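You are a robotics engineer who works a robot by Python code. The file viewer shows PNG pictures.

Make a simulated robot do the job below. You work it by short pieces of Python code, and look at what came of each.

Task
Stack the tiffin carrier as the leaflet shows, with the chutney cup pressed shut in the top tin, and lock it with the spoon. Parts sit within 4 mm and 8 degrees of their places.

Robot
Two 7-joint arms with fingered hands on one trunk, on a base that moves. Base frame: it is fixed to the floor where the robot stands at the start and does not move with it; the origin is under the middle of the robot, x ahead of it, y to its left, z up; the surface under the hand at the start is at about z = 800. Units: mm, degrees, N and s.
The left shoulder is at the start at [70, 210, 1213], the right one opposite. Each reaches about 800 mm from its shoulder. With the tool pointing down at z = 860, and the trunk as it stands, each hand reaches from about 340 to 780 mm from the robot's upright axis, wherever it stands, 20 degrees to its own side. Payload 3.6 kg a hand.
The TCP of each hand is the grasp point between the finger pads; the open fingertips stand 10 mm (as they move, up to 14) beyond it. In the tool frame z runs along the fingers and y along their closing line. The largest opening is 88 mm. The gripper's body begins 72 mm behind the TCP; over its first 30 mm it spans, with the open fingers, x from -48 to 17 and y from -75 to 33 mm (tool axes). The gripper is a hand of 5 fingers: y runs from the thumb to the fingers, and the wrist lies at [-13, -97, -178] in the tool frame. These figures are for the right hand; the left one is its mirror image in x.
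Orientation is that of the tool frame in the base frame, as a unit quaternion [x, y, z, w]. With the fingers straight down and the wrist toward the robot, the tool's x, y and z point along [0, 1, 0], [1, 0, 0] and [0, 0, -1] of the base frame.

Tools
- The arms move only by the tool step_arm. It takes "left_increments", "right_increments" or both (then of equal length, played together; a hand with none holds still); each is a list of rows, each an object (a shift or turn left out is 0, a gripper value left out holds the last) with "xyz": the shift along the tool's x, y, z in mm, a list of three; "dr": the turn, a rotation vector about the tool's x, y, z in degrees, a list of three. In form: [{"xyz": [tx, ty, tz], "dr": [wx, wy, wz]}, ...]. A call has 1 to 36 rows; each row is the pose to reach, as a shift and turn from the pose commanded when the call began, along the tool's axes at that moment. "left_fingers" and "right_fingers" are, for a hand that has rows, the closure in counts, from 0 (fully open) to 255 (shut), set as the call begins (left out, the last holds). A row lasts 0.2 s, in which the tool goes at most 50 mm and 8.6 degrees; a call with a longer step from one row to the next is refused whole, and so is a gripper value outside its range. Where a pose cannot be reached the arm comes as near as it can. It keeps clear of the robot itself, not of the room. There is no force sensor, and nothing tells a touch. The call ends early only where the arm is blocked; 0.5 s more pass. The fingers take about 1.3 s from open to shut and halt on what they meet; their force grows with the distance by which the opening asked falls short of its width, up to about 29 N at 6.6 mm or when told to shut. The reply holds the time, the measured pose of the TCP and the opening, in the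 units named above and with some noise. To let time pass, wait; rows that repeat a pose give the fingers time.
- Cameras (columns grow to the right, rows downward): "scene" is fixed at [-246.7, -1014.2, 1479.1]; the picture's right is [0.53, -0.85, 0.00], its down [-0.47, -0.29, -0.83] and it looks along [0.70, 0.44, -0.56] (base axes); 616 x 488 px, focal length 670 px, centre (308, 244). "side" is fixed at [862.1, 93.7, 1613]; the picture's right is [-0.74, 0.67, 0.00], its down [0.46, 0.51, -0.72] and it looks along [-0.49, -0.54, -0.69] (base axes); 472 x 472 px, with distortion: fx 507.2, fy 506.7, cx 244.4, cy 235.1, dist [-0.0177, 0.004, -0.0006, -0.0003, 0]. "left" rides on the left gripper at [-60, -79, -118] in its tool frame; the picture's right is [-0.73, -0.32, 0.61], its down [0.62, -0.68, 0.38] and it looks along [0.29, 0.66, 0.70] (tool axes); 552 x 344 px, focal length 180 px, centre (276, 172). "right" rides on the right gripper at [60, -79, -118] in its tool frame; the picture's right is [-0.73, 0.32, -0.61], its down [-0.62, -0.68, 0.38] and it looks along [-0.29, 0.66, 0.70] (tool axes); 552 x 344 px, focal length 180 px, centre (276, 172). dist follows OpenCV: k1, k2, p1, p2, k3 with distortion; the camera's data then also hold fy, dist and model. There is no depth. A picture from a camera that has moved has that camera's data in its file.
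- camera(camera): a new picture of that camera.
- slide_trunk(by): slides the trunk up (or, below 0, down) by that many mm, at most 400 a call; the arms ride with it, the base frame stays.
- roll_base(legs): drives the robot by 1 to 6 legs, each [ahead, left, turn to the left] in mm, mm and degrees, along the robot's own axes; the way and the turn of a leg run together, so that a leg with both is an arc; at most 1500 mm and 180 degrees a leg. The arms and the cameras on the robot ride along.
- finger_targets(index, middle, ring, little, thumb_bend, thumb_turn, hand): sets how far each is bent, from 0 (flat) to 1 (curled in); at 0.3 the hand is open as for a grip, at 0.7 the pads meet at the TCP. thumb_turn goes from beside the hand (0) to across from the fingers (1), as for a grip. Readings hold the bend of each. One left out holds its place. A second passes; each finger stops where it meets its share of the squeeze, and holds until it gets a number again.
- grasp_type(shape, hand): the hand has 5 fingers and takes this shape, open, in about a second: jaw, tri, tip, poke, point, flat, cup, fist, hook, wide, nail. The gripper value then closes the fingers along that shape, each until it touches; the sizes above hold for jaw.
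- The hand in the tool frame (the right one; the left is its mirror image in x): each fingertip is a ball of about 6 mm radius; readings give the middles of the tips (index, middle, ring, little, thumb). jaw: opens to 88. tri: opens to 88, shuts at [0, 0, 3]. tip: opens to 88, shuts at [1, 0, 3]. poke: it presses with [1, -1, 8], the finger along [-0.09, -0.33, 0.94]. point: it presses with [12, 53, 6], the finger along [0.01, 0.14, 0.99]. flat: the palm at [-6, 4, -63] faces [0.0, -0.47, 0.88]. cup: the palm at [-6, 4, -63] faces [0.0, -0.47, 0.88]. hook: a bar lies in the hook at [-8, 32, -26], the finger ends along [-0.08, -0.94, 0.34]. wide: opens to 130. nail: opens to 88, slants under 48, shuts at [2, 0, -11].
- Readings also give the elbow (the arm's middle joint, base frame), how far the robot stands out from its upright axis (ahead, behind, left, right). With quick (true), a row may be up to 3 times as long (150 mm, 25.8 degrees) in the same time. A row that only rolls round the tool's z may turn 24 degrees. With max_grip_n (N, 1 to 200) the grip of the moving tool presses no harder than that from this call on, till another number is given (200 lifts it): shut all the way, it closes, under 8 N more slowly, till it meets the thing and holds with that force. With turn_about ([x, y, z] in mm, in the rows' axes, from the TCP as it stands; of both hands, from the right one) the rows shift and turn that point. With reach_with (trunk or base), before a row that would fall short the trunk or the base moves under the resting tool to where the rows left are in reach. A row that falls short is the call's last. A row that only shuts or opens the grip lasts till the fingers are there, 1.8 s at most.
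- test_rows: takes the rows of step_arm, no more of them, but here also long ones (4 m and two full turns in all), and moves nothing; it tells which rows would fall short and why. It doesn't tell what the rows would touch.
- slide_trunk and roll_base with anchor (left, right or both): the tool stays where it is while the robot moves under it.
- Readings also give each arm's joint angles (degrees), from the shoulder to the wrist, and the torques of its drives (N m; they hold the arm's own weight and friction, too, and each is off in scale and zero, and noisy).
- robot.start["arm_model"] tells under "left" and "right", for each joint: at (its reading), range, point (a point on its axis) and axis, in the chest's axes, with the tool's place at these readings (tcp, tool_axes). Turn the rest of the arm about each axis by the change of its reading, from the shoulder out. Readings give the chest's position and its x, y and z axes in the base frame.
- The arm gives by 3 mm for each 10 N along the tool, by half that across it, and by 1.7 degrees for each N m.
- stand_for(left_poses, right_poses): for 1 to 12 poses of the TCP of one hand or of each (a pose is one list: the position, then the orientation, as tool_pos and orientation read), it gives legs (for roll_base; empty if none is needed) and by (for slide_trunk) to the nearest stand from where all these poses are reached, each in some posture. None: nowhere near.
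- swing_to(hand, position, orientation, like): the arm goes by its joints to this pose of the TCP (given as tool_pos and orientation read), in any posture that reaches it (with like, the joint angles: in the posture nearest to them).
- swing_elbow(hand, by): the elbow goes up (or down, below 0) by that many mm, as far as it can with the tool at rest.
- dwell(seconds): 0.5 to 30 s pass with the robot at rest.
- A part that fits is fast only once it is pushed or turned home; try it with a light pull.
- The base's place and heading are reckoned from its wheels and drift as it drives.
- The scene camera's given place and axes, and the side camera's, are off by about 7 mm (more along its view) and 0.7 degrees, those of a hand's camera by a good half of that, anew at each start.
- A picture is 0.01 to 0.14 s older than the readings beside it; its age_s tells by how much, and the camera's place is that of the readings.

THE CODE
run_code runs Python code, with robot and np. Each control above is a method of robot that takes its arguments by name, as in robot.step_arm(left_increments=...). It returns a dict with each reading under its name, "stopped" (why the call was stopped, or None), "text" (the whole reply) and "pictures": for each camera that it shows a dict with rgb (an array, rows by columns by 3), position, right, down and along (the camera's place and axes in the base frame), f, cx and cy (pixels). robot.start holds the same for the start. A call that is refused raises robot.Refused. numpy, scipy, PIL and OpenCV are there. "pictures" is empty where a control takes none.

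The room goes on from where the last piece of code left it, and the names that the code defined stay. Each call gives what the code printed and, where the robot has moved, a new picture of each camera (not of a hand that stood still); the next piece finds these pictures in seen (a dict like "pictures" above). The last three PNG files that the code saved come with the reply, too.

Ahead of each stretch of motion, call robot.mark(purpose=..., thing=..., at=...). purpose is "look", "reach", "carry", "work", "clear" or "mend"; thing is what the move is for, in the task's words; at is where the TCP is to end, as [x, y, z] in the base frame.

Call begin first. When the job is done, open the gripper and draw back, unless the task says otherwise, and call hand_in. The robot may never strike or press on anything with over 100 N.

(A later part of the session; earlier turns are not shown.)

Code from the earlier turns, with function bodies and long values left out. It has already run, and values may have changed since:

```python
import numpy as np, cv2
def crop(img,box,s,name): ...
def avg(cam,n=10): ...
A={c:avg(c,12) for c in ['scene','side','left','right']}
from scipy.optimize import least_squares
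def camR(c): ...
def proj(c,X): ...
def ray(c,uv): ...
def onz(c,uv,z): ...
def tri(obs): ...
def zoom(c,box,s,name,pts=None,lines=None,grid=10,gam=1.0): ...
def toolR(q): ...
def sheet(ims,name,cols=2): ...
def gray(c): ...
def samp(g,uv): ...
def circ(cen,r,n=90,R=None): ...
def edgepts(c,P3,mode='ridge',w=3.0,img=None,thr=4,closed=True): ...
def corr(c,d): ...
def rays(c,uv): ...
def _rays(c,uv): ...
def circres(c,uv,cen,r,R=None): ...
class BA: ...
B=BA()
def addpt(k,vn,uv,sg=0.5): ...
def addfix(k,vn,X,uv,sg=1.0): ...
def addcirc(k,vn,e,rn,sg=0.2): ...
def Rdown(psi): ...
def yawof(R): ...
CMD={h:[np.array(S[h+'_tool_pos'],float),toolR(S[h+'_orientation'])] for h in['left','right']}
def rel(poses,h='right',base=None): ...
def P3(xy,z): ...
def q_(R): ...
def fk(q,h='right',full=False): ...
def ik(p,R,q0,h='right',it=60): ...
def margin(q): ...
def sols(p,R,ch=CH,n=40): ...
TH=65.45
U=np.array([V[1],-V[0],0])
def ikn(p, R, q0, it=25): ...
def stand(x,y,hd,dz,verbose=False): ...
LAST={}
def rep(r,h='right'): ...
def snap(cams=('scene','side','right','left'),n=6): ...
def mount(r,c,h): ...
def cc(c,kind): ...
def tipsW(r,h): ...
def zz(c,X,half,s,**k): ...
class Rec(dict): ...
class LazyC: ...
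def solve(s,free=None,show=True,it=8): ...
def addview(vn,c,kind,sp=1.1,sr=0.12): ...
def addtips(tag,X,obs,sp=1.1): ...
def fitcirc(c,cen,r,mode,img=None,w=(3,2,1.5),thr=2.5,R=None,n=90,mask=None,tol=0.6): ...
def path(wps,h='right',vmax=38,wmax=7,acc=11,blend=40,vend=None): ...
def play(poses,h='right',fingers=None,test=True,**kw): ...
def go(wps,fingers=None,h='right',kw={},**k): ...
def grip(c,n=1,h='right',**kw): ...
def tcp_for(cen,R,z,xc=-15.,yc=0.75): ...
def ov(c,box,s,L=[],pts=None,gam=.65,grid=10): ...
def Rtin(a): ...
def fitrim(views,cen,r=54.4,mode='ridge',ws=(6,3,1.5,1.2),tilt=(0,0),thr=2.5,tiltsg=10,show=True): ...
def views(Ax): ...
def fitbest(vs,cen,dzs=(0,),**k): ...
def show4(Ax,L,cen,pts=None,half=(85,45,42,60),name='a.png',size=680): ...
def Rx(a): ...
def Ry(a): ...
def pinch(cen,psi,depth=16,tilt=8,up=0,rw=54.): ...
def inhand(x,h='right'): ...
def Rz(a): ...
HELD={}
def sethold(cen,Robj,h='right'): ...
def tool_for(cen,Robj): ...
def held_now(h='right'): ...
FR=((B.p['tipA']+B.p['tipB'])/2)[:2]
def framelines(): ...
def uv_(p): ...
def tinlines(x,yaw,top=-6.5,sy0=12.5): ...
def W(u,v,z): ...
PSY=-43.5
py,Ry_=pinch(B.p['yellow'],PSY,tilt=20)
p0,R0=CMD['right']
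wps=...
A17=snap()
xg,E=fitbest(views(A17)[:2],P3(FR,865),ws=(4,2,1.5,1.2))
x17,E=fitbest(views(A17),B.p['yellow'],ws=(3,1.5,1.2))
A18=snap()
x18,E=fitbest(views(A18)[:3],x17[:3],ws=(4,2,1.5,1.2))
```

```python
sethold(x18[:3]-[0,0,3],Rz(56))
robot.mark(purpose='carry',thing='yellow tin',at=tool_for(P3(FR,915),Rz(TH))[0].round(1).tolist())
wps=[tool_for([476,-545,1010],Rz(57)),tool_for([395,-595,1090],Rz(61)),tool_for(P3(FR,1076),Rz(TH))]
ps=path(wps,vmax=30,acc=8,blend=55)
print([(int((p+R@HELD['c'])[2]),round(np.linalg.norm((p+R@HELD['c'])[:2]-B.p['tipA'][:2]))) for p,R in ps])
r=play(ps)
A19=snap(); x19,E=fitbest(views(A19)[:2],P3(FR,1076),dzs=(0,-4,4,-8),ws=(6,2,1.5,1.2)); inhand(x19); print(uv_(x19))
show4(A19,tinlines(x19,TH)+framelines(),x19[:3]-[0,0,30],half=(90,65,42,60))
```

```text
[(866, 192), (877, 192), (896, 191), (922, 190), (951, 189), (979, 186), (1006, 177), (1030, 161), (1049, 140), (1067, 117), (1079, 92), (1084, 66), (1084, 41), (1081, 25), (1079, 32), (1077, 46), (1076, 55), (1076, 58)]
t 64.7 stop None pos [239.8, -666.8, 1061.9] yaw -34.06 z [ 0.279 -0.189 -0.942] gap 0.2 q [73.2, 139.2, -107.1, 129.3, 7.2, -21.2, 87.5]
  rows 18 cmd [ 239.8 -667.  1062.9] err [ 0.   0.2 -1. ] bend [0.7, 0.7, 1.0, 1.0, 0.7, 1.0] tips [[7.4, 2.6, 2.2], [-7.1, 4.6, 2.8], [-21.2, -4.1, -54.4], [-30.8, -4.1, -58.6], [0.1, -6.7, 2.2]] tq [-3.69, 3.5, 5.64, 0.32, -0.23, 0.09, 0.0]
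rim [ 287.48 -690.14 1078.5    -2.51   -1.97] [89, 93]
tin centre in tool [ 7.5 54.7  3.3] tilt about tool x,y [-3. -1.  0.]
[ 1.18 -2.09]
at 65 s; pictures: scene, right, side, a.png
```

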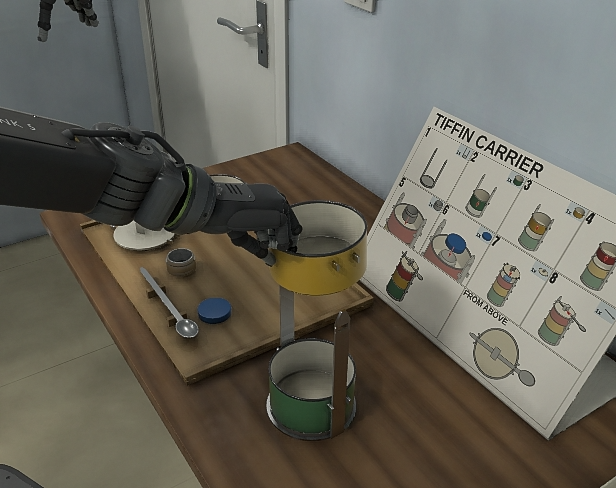

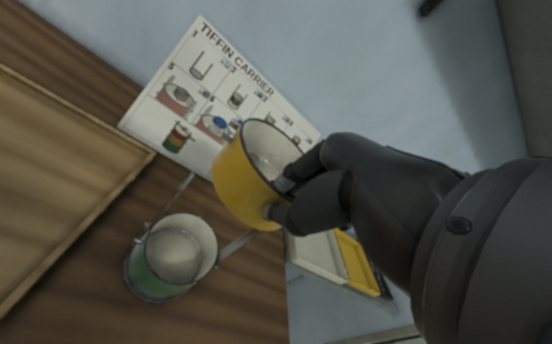

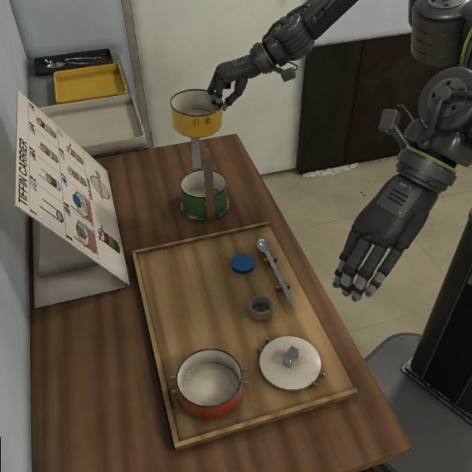

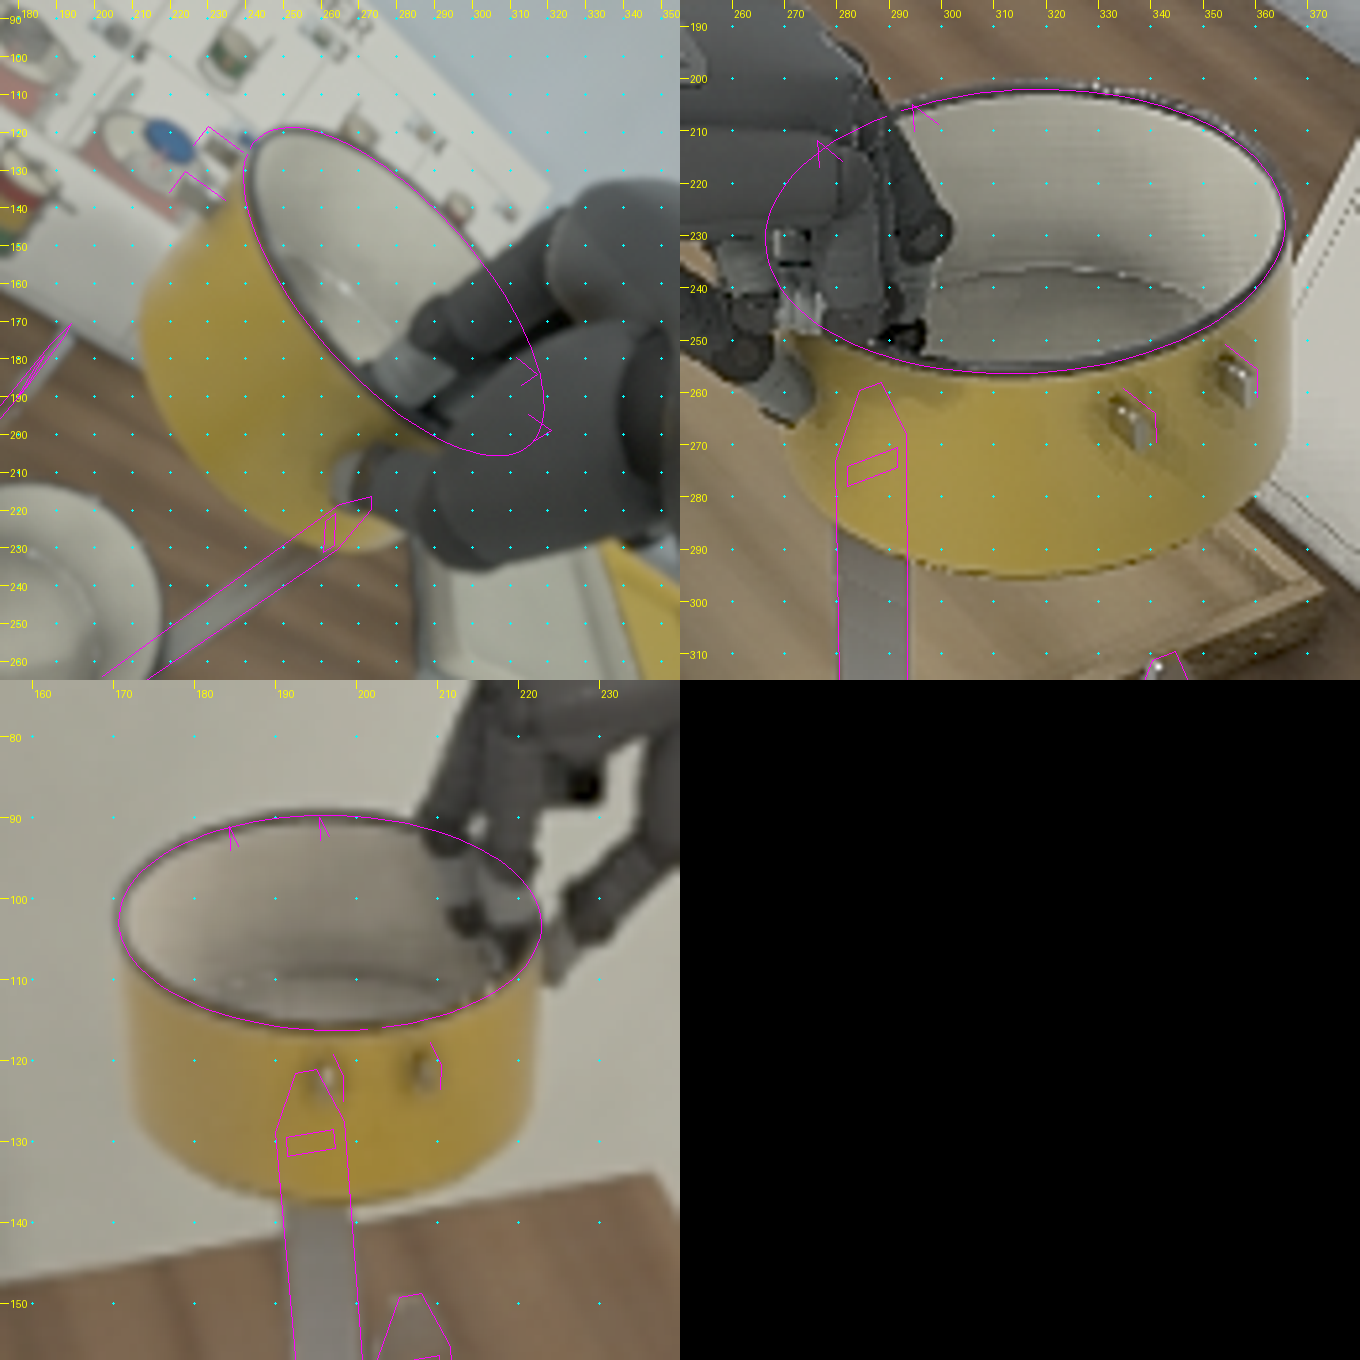

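```python
sethold(x19[:3],Rtin(x19[3:])@Rz(TH-2.8))
r=go([tool_for(W(0,-0.4,1066),Rz(TH))+(8,),tool_for(W(0,-0.4,1022),Rz(TH))+(9,)],acc=4,blend=4)
A20=snap(); x20,E=fitbest(views(A20)[:2],P3(FR,1022),dzs=(0,4),ws=(4,2,1.5,1.2)); inhand(x20); print(uv_(x20))
show4(A20,tinlines(x20,TH)+framelines(),x20[:3]-[0,0,20],half=(75,62,38,60))
```

```text
t 67.0 stop None pos [237.9, -667.1, 1010.5] yaw -31.51 z [ 0.261 -0.142 -0.955] gap 0.2 q [80.1, 135.4, -117.2, 123.0, 3.1, -17.3, 85.8]
  rows 10 cmd [ 237.8 -666.7 1009.1] err [ 0.1 -0.4  1.4] bend [0.71, 0.71, 1.0, 1.0, 0.69, 1.0] tips [[7.1, 2.2, 3.2], [-7.5, 3.9, 2.4], [-21.2, -4.1, -54.4], [-30.8, -4.1, -58.6], [-1.1, -6.9, 1.9]] tq [-3.11, 1.57, 4.57, -0.15, -0.12, -0.3, 0.06]
rim [ 286.12 -681.18 1024.96    2.36   -0.93] [13, 31]
tin centre in tool [13.  51.2 -0.7] tilt about tool x,y [0.4 2.5 0. ]
[-3.78  5.5 ]
at 67 s; pictures: scene, right, side, a.png
```

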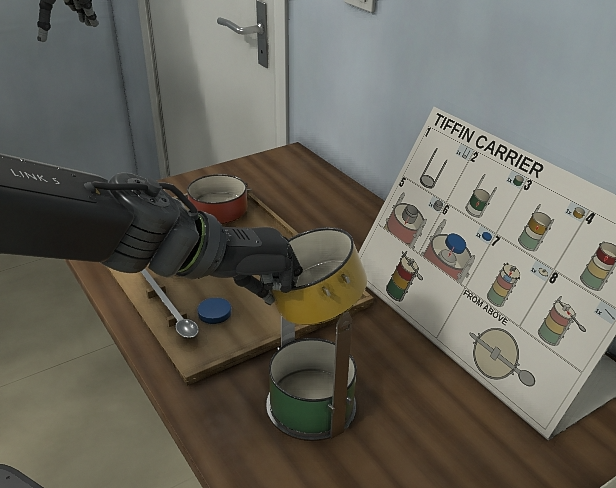

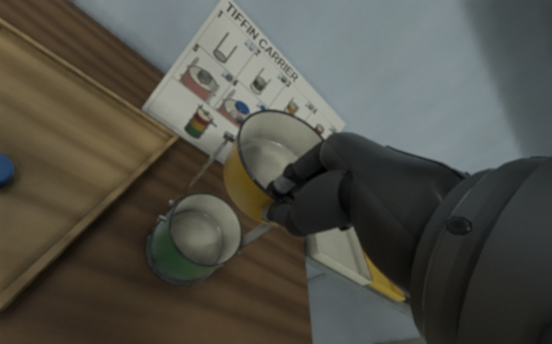

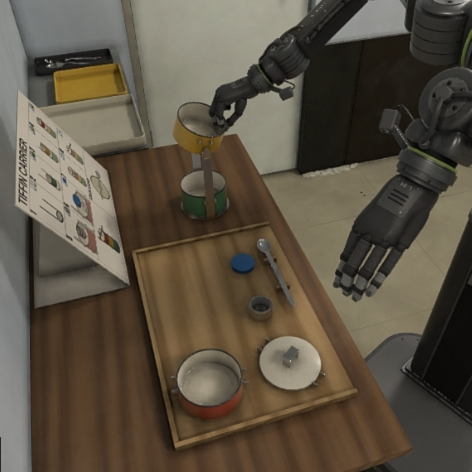

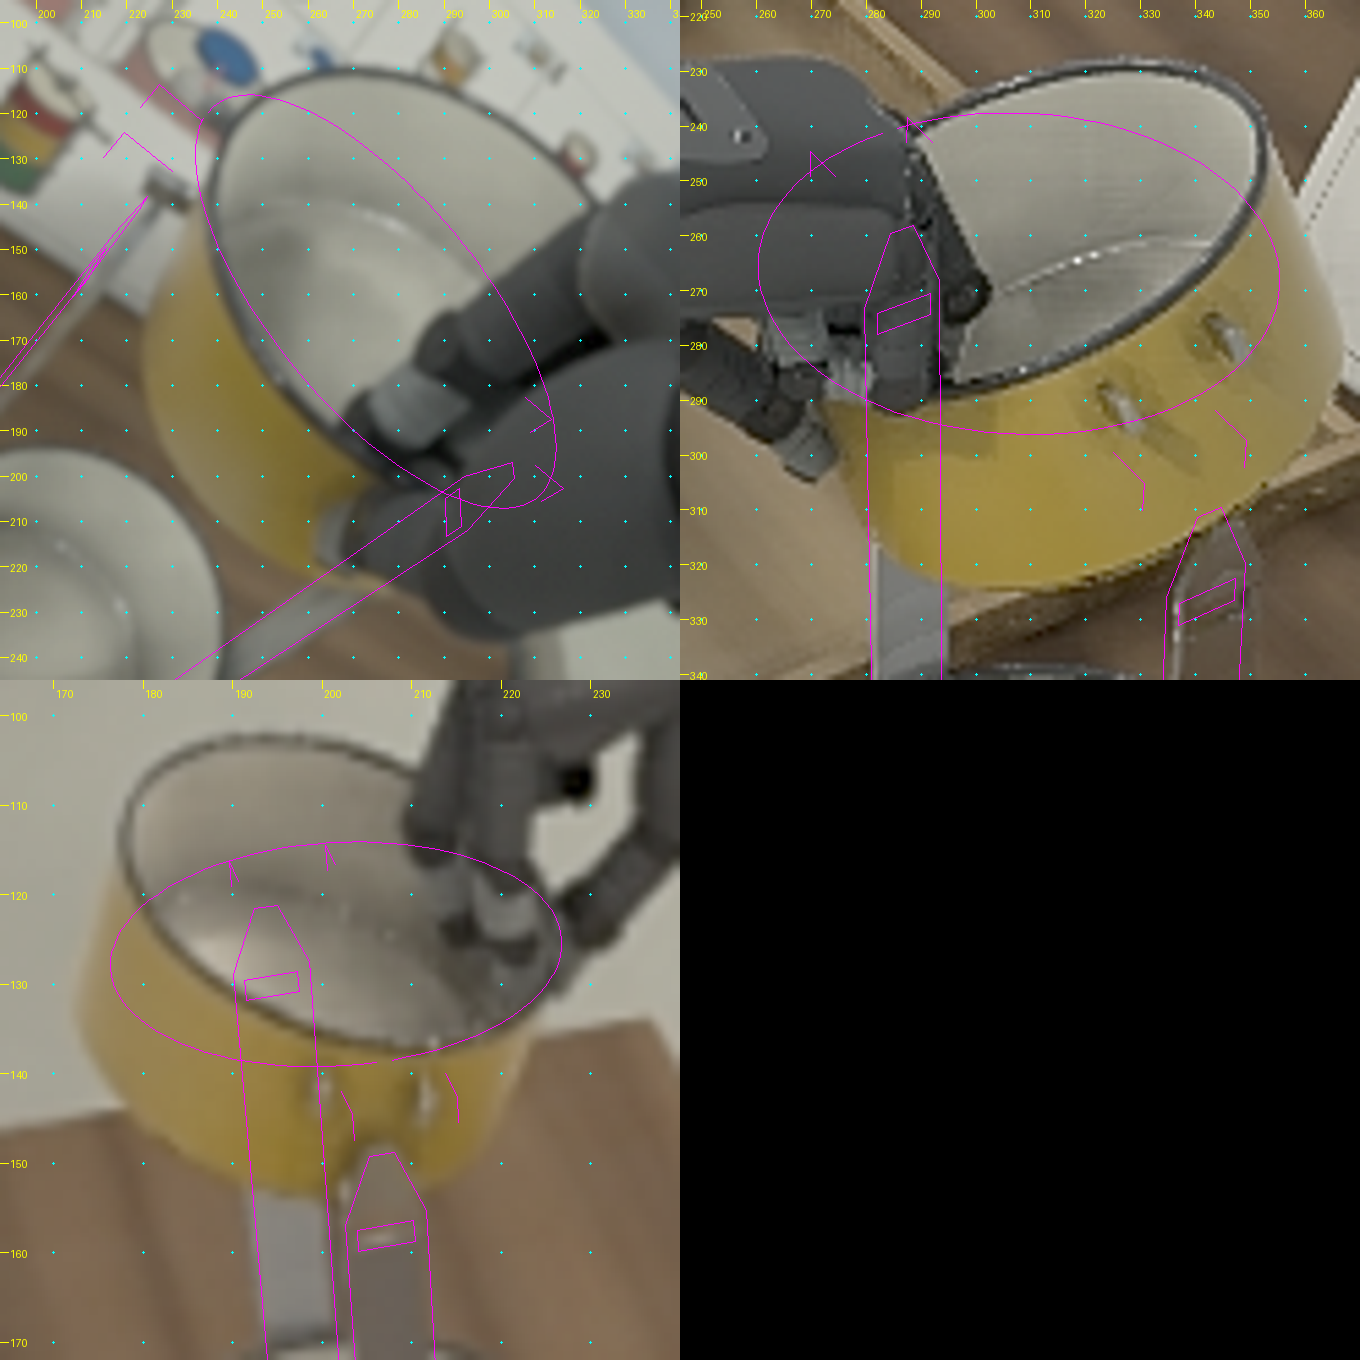

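```python
def fitwide(vs,cen,tilts,dzs=(0,),ws=(7,3,1.5,1.2)):
    best=None
    for t in tilts:
        for dz in dzs:
            c0=np.array(cen(t) if callable(cen) else cen)+[0,0,dz]
            try: x,E=fitrim(vs,c0,tilt=t,ws=ws,tiltsg=100,show=False)
            except Exception as ex: continue
            n=sum(len(e) for e in E)
            if best is None or n>best[0]: best=(n,x,E)
    print('rim',best[1].round(2),[len(e) for e in best[2]]); return best[1],best[2]
def cen_from_pinch(t):
    p,R=CMD['right']; piv=p+3*R[:,2]; c0=held_now()[0]; return piv+Rtin(t)@(c0-piv)
x20,E=fitwide(views(A20)[:2],cen_from_pinch,[(a,b) for a in(-25,-15) for b in(-20,-12,-5)]); inhand(x20); print(uv_(x20))
robot.mark(purpose='mend',thing='yellow tin',at=(CMD['right'][0]+[0,0,58]).round(1).tolist())
r=go([(CMD['right'][0]+[0,0,58],CMD['right'][1])],vmax=12,acc=4)
A21=snap(); x21,E=fitwide(views(A21)[:2],cen_from_pinch,[(0,0),(-8,-5),(-15,-10),(-22,-14)]); inhand(x21); print(uv_(x21))
show4(A21,tinlines(x21,TH)+framelines(),x21[:3]-[0,0,45],half=(95,75,50,60))
```

```text
rim [ 281.06 -682.39 1038.57  -18.36   -9.45] [79, 83]
tin centre in tool [  9.5  51.7 -14.9] tilt about tool x,y [-17.7 -10.7   0. ]
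[-7.88  2.29]
t 69.1 stop None pos [237.3, -666.9, 1066.7] yaw -31.69 z [ 0.258 -0.137 -0.956] gap 0.2 q [66.3, 138.6, -102.8, 127.6, 12.1, -15.4, 86.7]
  rows 8 cmd [ 237.8 -666.7 1067.1] err [-0.5 -0.2 -0.4] bend [0.7, 0.71, 1.0, 1.0, 0.7, 1.0] tips [[7.1, 3.2, 4.4], [-7.5, 3.9, 2.4], [-21.2, -4.1, -54.4], [-30.8, -4.1, -58.6], [0.2, -5.8, 1.4]] tq [-3.45, 4.96, 5.67, 0.11, -0.11, 0.01, 0.03]
rim [ 285.3  -689.58 1083.86   -4.96   -1.5 ] [86, 93]
tin centre in tool [ 5.4 55.1 -0.6] tilt about tool x,y [-3.9 -3.4  0. ]
[-1.03 -2.48]
at 69 s; pictures: scene, right, side, a.png
```

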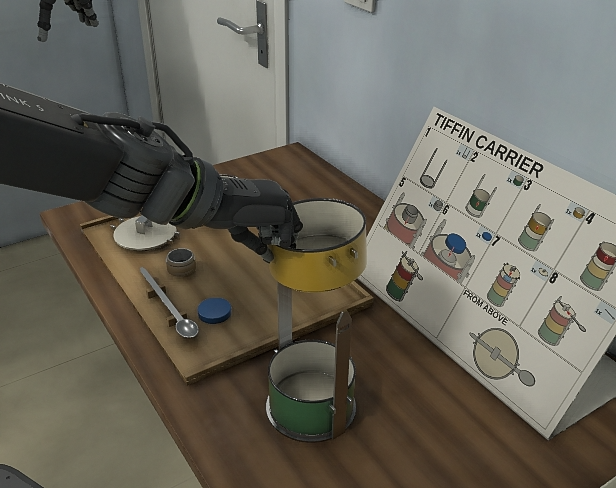

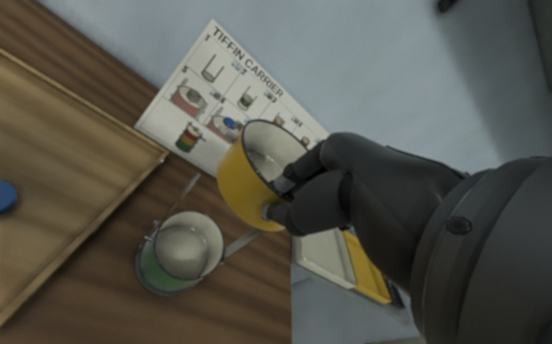

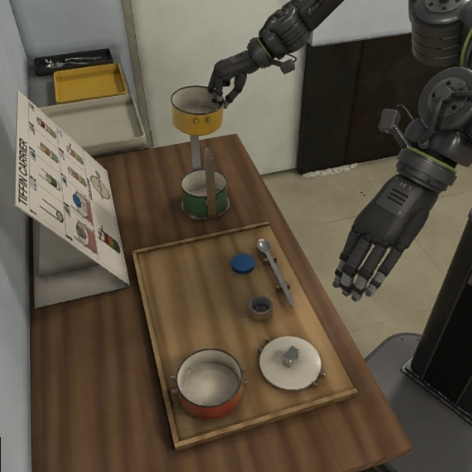

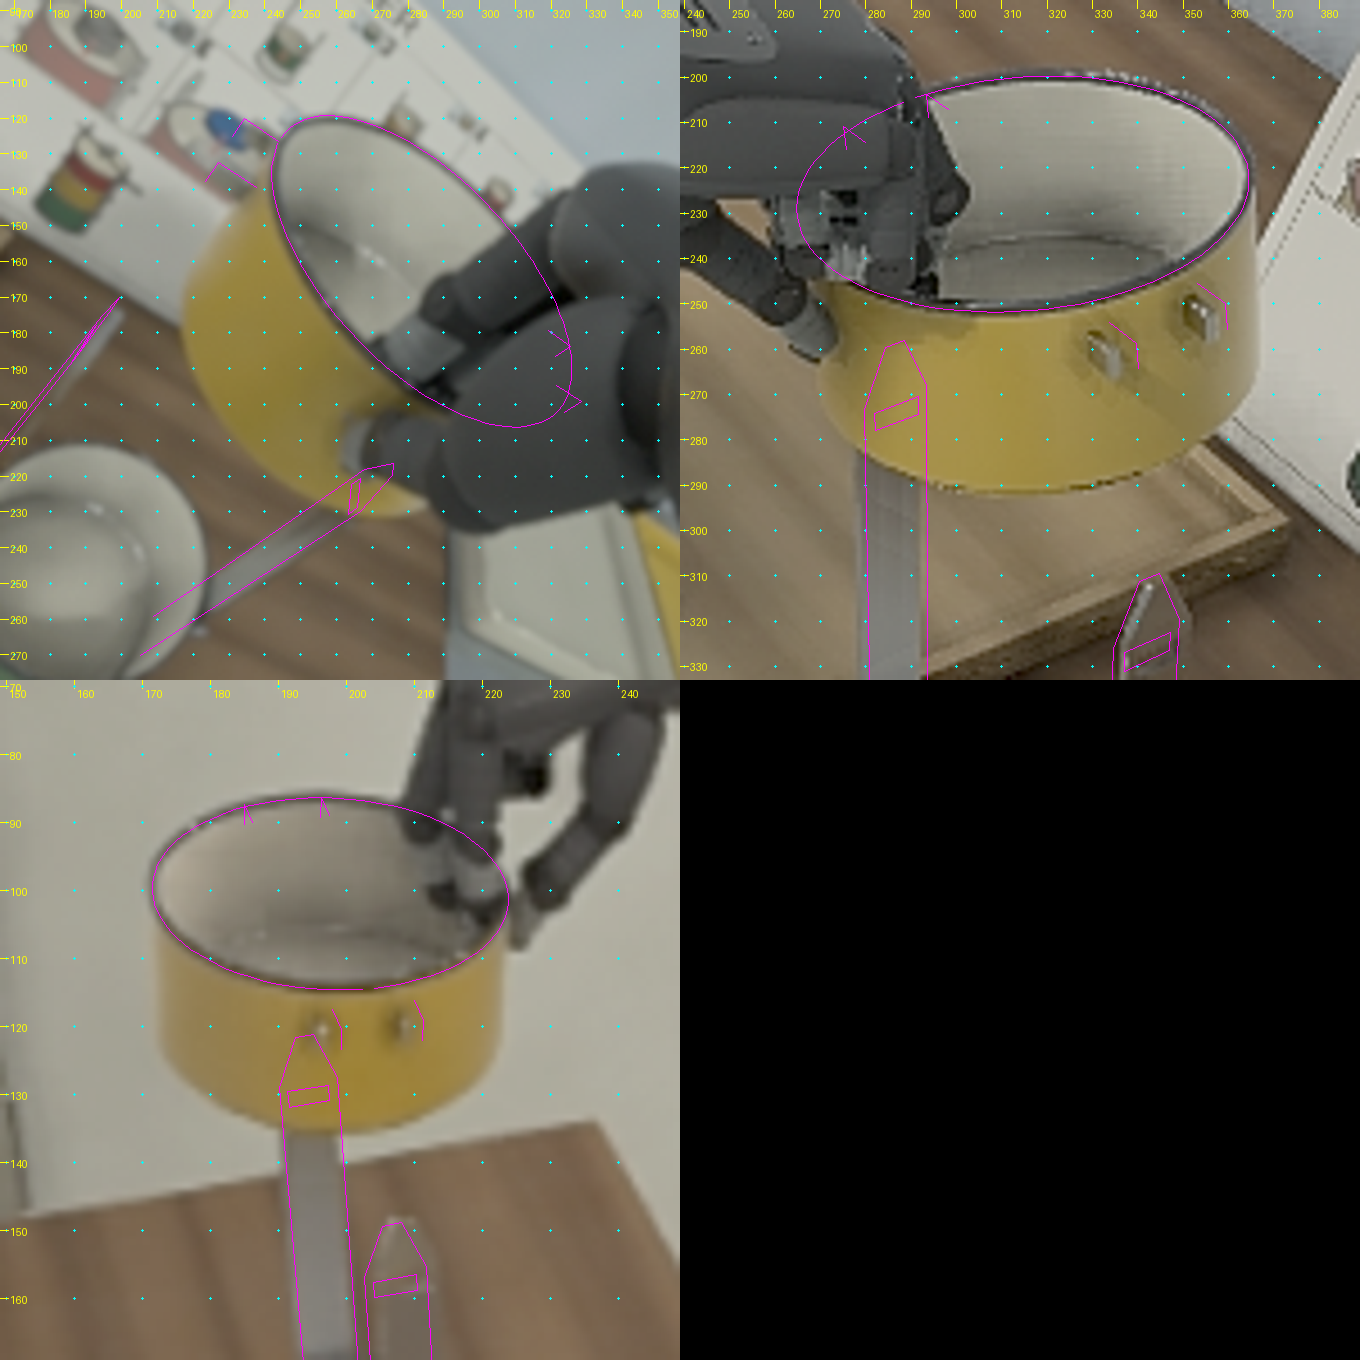

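```python
FRM={'c':FR.copy(),'th':float(np.degrees(np.arctan2(*(B.p['tipA']-B.p['tipB'])[[1,0]])))}
HS=np.linalg.norm((B.p['tipA']-B.p['tipB'])[:2])/2; ZT=B.p['tipA'][2]; ZS=(B.p['slotA'][2]+B.p['slotB'][2])/2
print(FRM,HS,ZT,ZS); FRM0=dict(FRM)
def fW(u,v,z,F=None):
    F=F or FRM; a=np.radians(F['th']); Vv=np.array([np.cos(a),np.sin(a)]); Uu=np.array([Vv[1],-Vv[0]])
    return P3(F['c']+u*Uu+v*Vv,z)
def fuv(p,F=None):
    F=F or FRM; a=np.radians(F['th']); Vv=np.array([np.cos(a),np.sin(a)]); Uu=np.array([Vv[1],-Vv[0]]); d=np.array(p[:2])-F['c']
    return np.array([d@Uu,d@Vv]).round(2)
def framelines(F=None):
    L=[]
    for s in(1,-1):
        L.append([fW(u,s*HS,z,F) for u,z in[(-10,805),(-10,983),(-3,ZT),(3,ZT),(10,983),(10,805)]])
        L.append([fW(a*7,s*HS,ZS+b*3,F) for a,b in[(-1,-1),(-1,1),(1,1),(1,-1),(-1,-1)]])
    return [np.array(l) for l in L]
def uprshift(c,s,zr,F=None,rng_=5):
    zs=np.linspace(zr[0],zr[1],40); cor=[np.array([fW(u,s*HS+t,z,F) for z in zs]) for u in(-10,10) for t in(-1.5,1.5)]
    uv=[proj(c,k) for k in cor]; o=np.argsort([u[:,0].mean() for u in uv]); sh=np.arange(-rng_,rng_+.01,.1); out=[]
    for e in(uv[o[0]],uv[o[-1]]):
        g=np.zeros((len(sh),len(zs)))
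        for ch in range(3):
            im=c['f32'][:,:,ch]; P=e[None]+np.stack([sh,0*sh],1)[:,None,:]
            g+=(samp(im,P+[.7,0])-samp(im,P-[.7,0]))**2
        out.append(np.sqrt(np.sqrt(g)).mean(1))
    tot=out[0]+out[1]; j=np.argmax(tot); lo=max(j-12,0); 
    return sh[j].round(1),[sh[lo+np.argmax(o_[lo:j+13])].round(1) for o_ in out]
for nm,Ax in[('start',A),('A17',A17),('A19',A19),('A21',A21)]:
    sc,sd=cc(Ax['scene'],'scene'),cc(Ax['side'],'side')
    print(nm,'sceneA',uprshift(sc,1,(875,935)),'sceneB',uprshift(sc,-1,(870,975)),'sideA',uprshift(sd,1,(870,975)),'sideB',uprshift(sd,-1,(880,955)))
xg2,E=fitbest(views(A21)[:2],xg[:3],ws=(3,2,1.5,1.2)); print(fuv(xg),fuv(xg2))
```

```text
{'c': array([ 287.27365487, -687.75449541]), 'th': 65.56434753446909} 58.461157819808484 1000.9861493948514 977.4997270895637
start sceneA (np.float64(-0.1), [np.float64(-0.0), np.float64(-0.2)]) sceneB (np.float64(-0.0), [np.float64(1.2), np.float64(-0.1)]) sideA (np.float64(-0.0), [np.float64(-0.0), np.float64(-0.1)]) sideB (np.float64(-0.1), [np.float64(-0.0), np.float64(-0.2)])
A17 sceneA (np.float64(-0.2), [np.float64(1.0), np.float64(-0.2)]) sceneB (np.float64(0.5), [np.float64(0.8), np.float64(0.3)]) sideA (np.float64(-0.0), [np.float64(0.1), np.float64(-0.1)]) sideB (np.float64(-0.2), [np.float64(-0.2), np.float64(-0.2)])
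A19 sceneA (np.float64(-0.1), [np.float64(-0.1), np.float64(-0.2)]) sceneB (np.float64(0.5), [np.float64(1.7), np.float64(0.3)]) sideA (np.float64(-0.0), [np.float64(0.1), np.float64(-0.1)]) sideB (np.float64(-0.2), [np.float64(-0.2), np.float64(-0.2)])
A21 sceneA (np.float64(-2.2), [np.float64(-2.0), np.float64(-2.3)]) sceneB (np.float64(1.9), [np.float64(2.5), np.float64(1.6)]) sideA (np.float64(1.7), [np.float64(1.8), np.float64(1.6)]) sideB (np.float64(-0.6), [np.float64(-0.6), np.float64(-0.6)])
rim [ 284.3  -689.84  864.69   -0.43    0.  ] [89, 89]
[-0.14 -1.23] [-1.84 -3.12]
at 69 s; pictures: none, as the robot has not moved
```

```python
def updframe(Ax,zr,tin=None,tinoff=(-0.1,-0.8)):
    sc,sd=cc(Ax['scene'],'scene'),cc(Ax['side'],'side'); obs=[]
    for (cn,s),z in zr.items():
        c=sc if cn=='scene' else sd; sh=uprshift(c,s,z)[0]; zm=np.mean(z); obs.append((c,s,zm,proj(c,fW(0,s*HS,zm))[0][0]+sh))
    def F(x):
        Fm={'c':x[:2],'th':x[2]}; r=[(proj(c,fW(0,s*HS,zm,Fm))[0][0]-u)/0.2 for c,s,zm,u in obs]
        if tin is not None: r+=list((fW(tinoff[0],tinoff[1],0,Fm)[:2]-tin[:2])/0.6)
        else: r+=list((x[:2]-FRM['c'])/1.0)
        return r
    f=least_squares(F,np.r_[FRM['c'],FRM['th']]); print('frame moved',fuv(f.x),round(f.x[2]-FRM['th'],2),'res',np.round(f.fun,1))
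    FRM['c']=f.x[:2].copy(); FRM['th']=float(f.x[2]); print(FRM)
updframe(A21,{('scene',1):(875,935),('scene',-1):(870,975),('side',1):(870,975),('side',-1):(880,955)},xg2)
def cyl(x,hw,r=55.):
    R=Rtin(x[3:]); return [circ(x[:3]-hw*R[:,2],r,90,R)]
show4(A21,tinlines(x21,TH-4.7)+framelines()+cyl(x21,50),x21[:3]-[0,0,45],half=(95,75,50,60))
```

```text
frame moved [-1.82 -2.28] 2.86 res [ 0.3 -0.2  0.4 -0.3 -0.   0.1]
{'c': array([ 284.67065248, -689.07752291]), 'th': 68.42003083321524}
at 69 s; pictures: a.png
```

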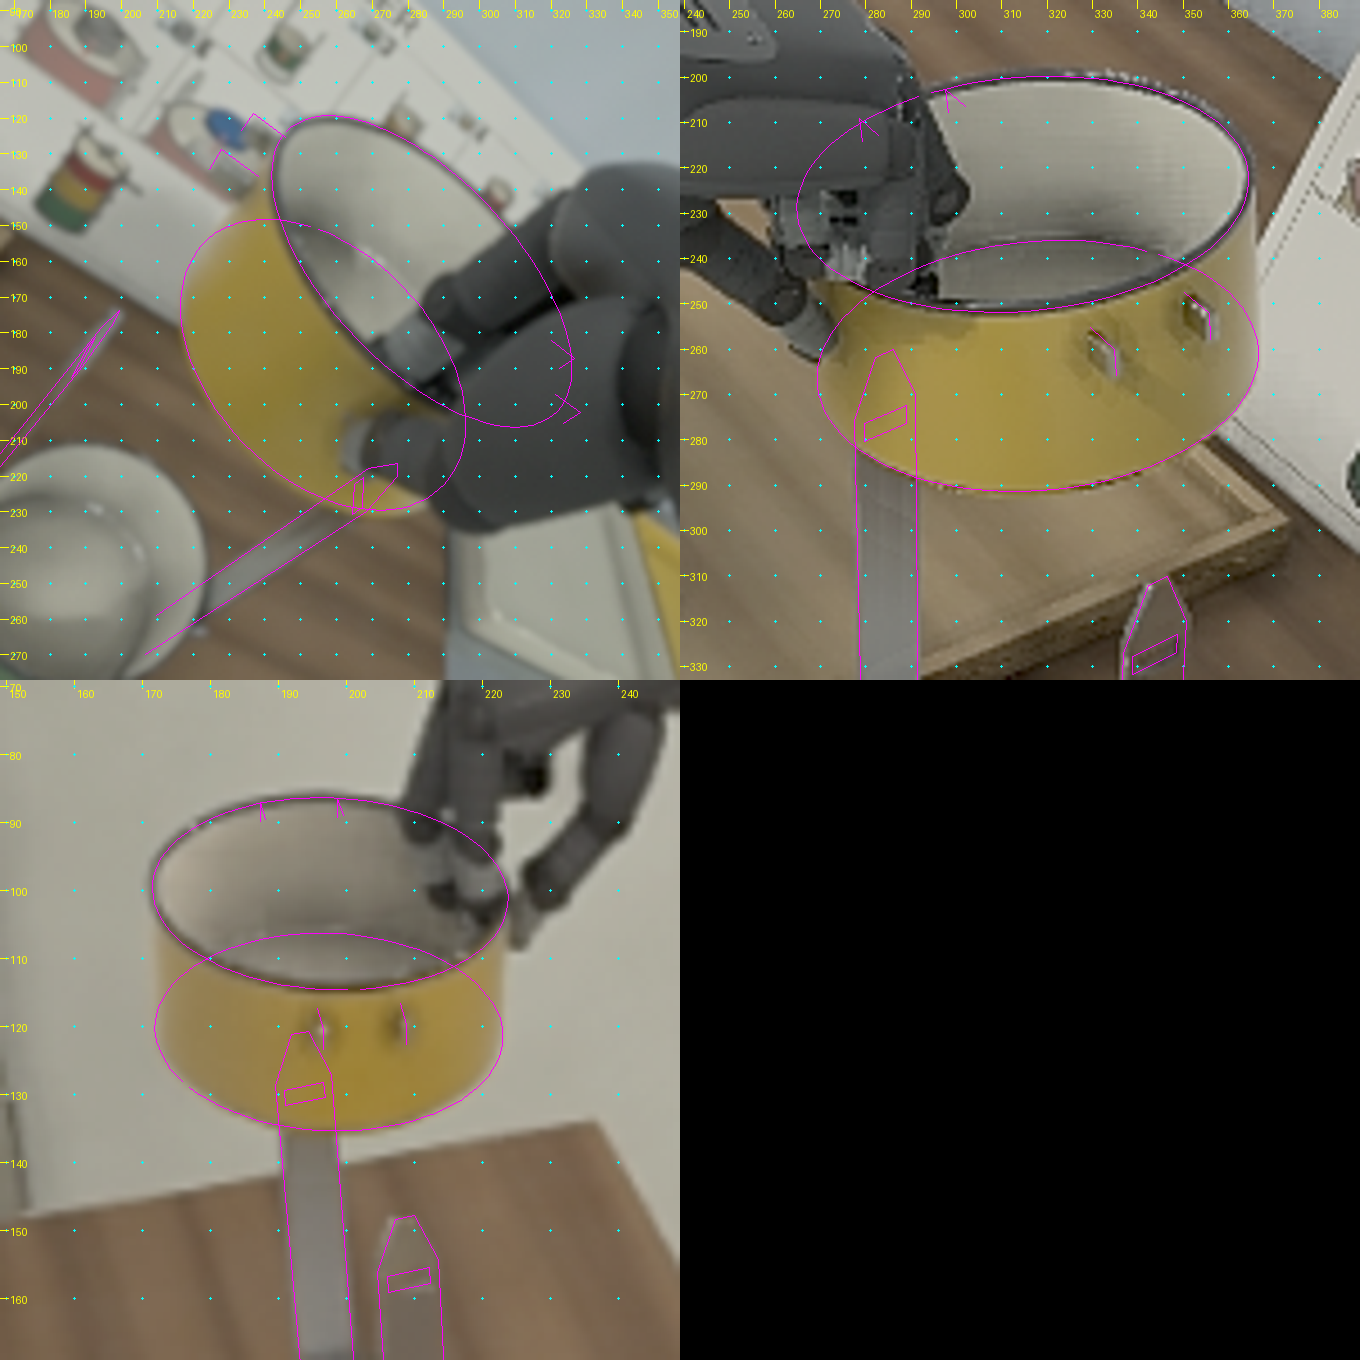

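```python
sethold(x21[:3],Rtin(x21[3:])@Rz(TH-5.1))
def TF(u,v,z,dy=0): return tool_for(fW(u,v,z),Rz(FRM['th']+dy))
robot.mark(purpose='carry',thing='yellow tin',at=TF(0,0,915)[0].round(1).tolist())
r=go([TF(-26,0,1068)+(12,),TF(-26,0,1038)+(10,)],acc=5,blend=10)
A22=snap(); x22,E=fitbest(views(A22)[:2],held_now()[0],dzs=(0,),ws=(5,2,1.5,1.2)); inhand(x22); print(fuv(x22),'bottom',fuv(x22[:3]-50*Rtin(x22[3:])[:,2]))
show4(A22,tinlines(x22,FRM['th'])+framelines()+cyl(x22,50),x22[:3]-[0,0,25],half=(85,68,42,60))
```

```text
t 71.5 stop None pos [209.0, -663.3, 1024.4] yaw -24.16 z [ 0.234 -0.025 -0.972] gap 0.2 q [67.1, 137.3, -110.8, 119.9, 10.3, -0.2, 82.4]
  rows 10 cmd [ 209.7 -662.3 1024.5] err [-0.7 -1.  -0.1] bend [0.7, 0.71, 1.0, 1.0, 0.7, 1.0] tips [[6.5, 3.0, 2.8], [-7.5, 3.9, 2.4], [-21.2, -4.1, -54.4], [-30.8, -4.1, -58.6], [0.2, -5.8, 1.4]] tq [-3.35, 3.91, 5.08, -0.21, 0.06, 0.14, -0.01]
rim [ 261.34 -679.26 1038.38   -0.09    1.21] [77, 89]
tin centre in tool [ 6.  55.8 -0.8] tilt about tool x,y [ 1.1 -0.6  0. ]
[-25.3    0.55] bottom [-26.26   0.09]
at 72 s; pictures: scene, right, side, a.png
```

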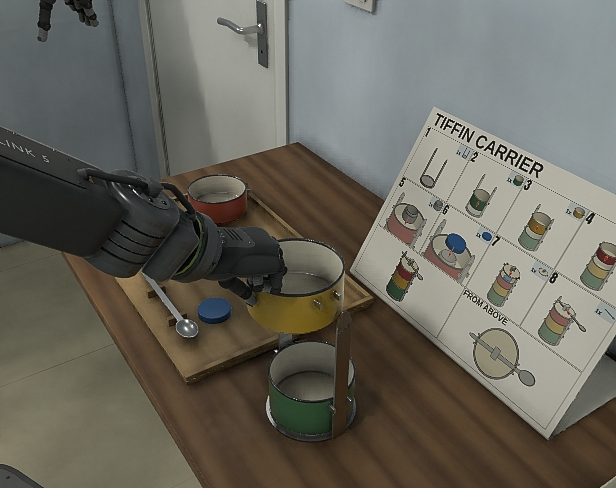

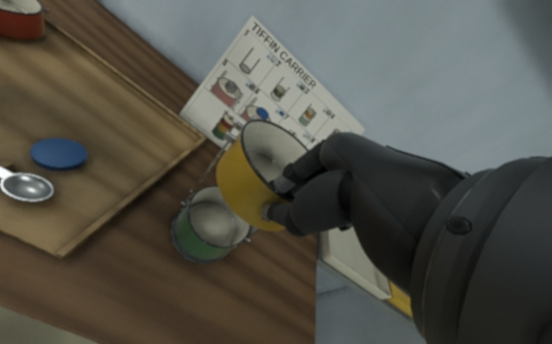

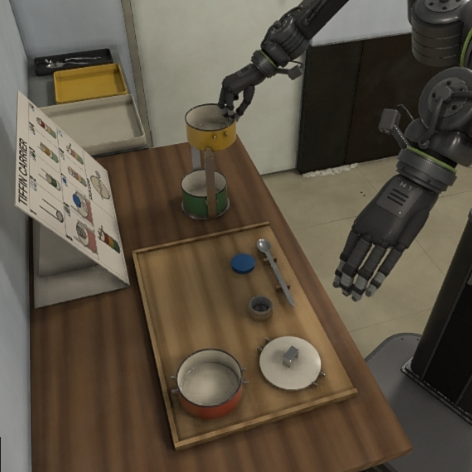

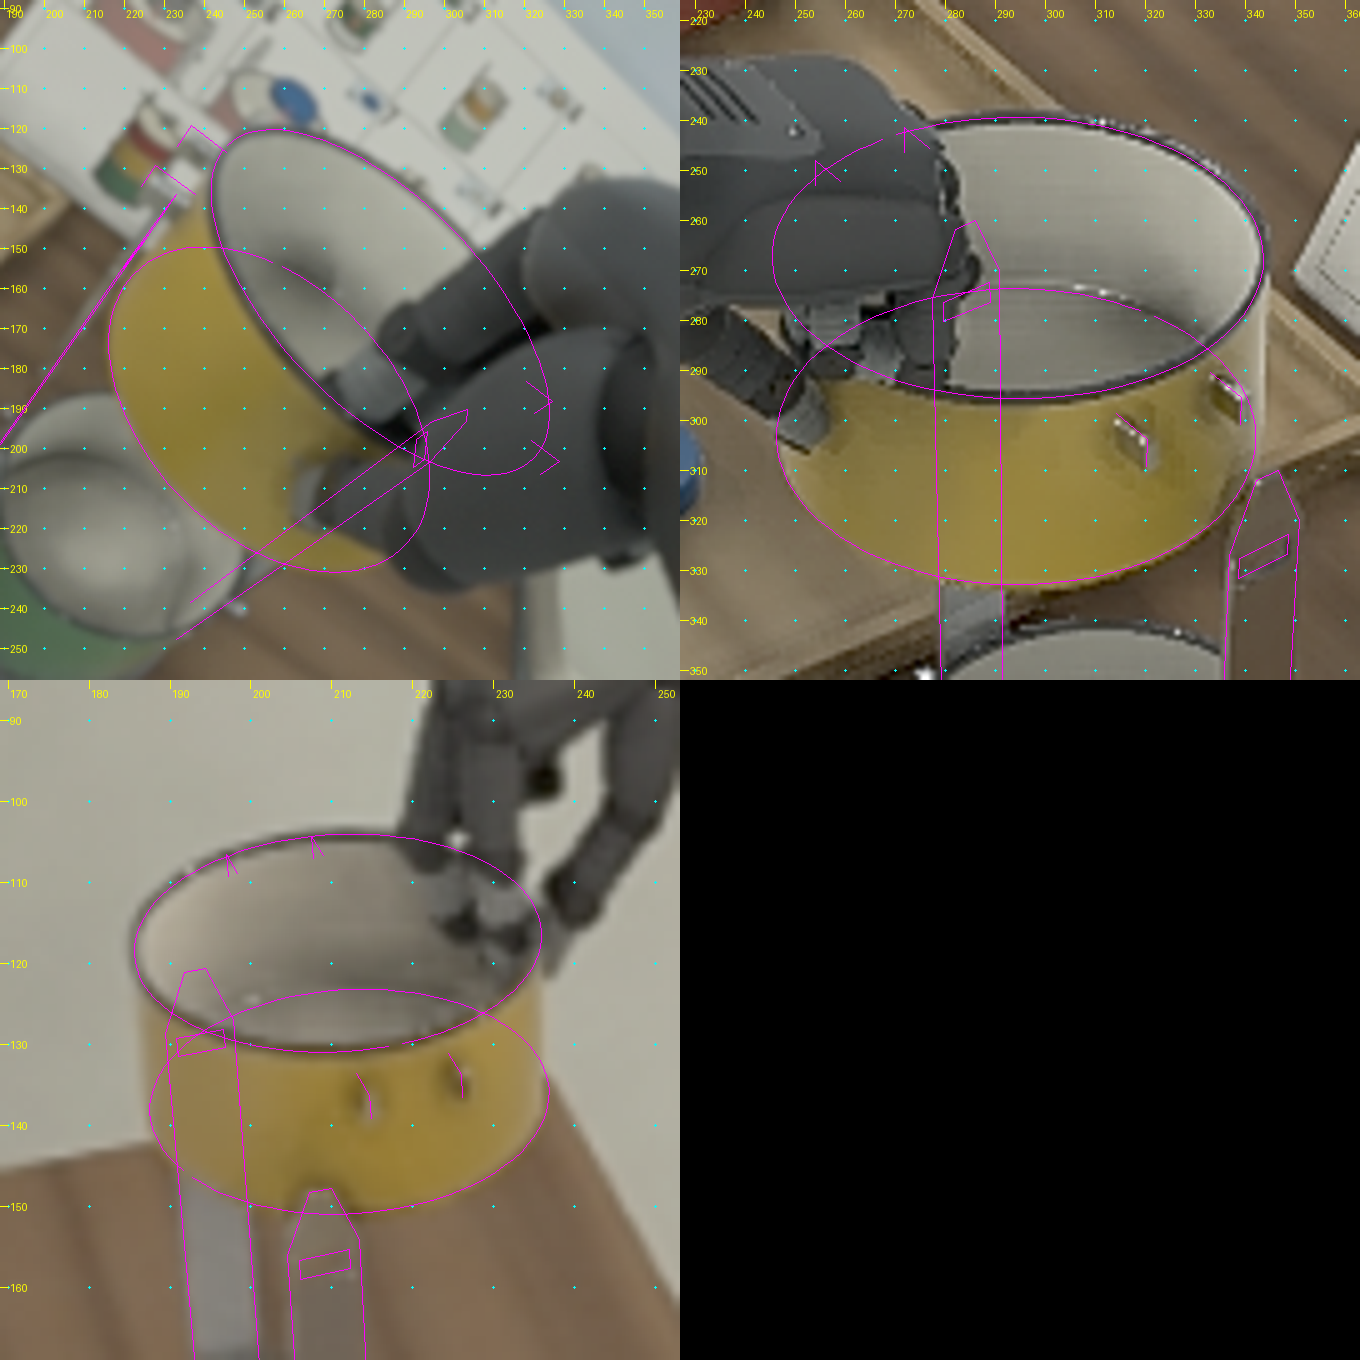

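```python
sethold(x22[:3]+0.2*U,Rtin(x22[3:]*0.3)@Rz(FRM['th']+0.4))
r=go([TF(0,0,1032),TF(0,0,1021)],vmax=8,acc=4,blend=4)
A23=snap(); x23,E=fitbest(views(A23)[:2],held_now()[0],dzs=(0,),ws=(5,2,1.5,1.2)); inhand(x23)
updframe(A23,{('scene',-1):(870,975),('side',1):(870,975)})
print(fuv(x23),'bottom',fuv(x23[:3]-50*Rtin(x23[3:])[:,2]))
show4(A23,tinlines(x23,FRM['th'])+framelines()+cyl(x23,50),x23[:3]-[0,0,20],half=(75,62,38,60))
```

```text
t 73.3 stop None pos [232.2, -671.5, 1006.5] yaw -24.62 z [ 0.239 -0.022 -0.971] gap 0.2 q [71.0, 132.1, -113.0, 116.1, 10.7, -2.5, 82.3]
  rows 7 cmd [ 233.  -671.6 1006.8] err [-0.8  0.1 -0.3] bend [0.7, 0.71, 1.0, 1.0, 0.7, 1.0] tips [[6.5, 3.0, 2.8], [-7.5, 3.9, 2.4], [-21.2, -4.1, -54.4], [-30.8, -4.1, -58.6], [0.2, -5.8, 1.4]] tq [-2.45, 4.38, 5.14, -0.09, -0.03, 0.13, -0.05]
rim [ 283.99 -689.61 1020.09   -0.07    0.69] [80, 94]
tin centre in tool [ 5.1 55.4 -0. ] tilt about tool x,y [ 0.6 -0.3  0. ]
frame moved [ 0.17 -0.09] -0.25 res [-0.   0.   0.1 -0.1]
{'c': array([ 284.79239656, -689.22693544]), 'th': 68.17434159136558}
[-0.6  -0.66] bottom [-1.14 -0.93]
at 73 s; pictures: scene, right, side, a.png
```

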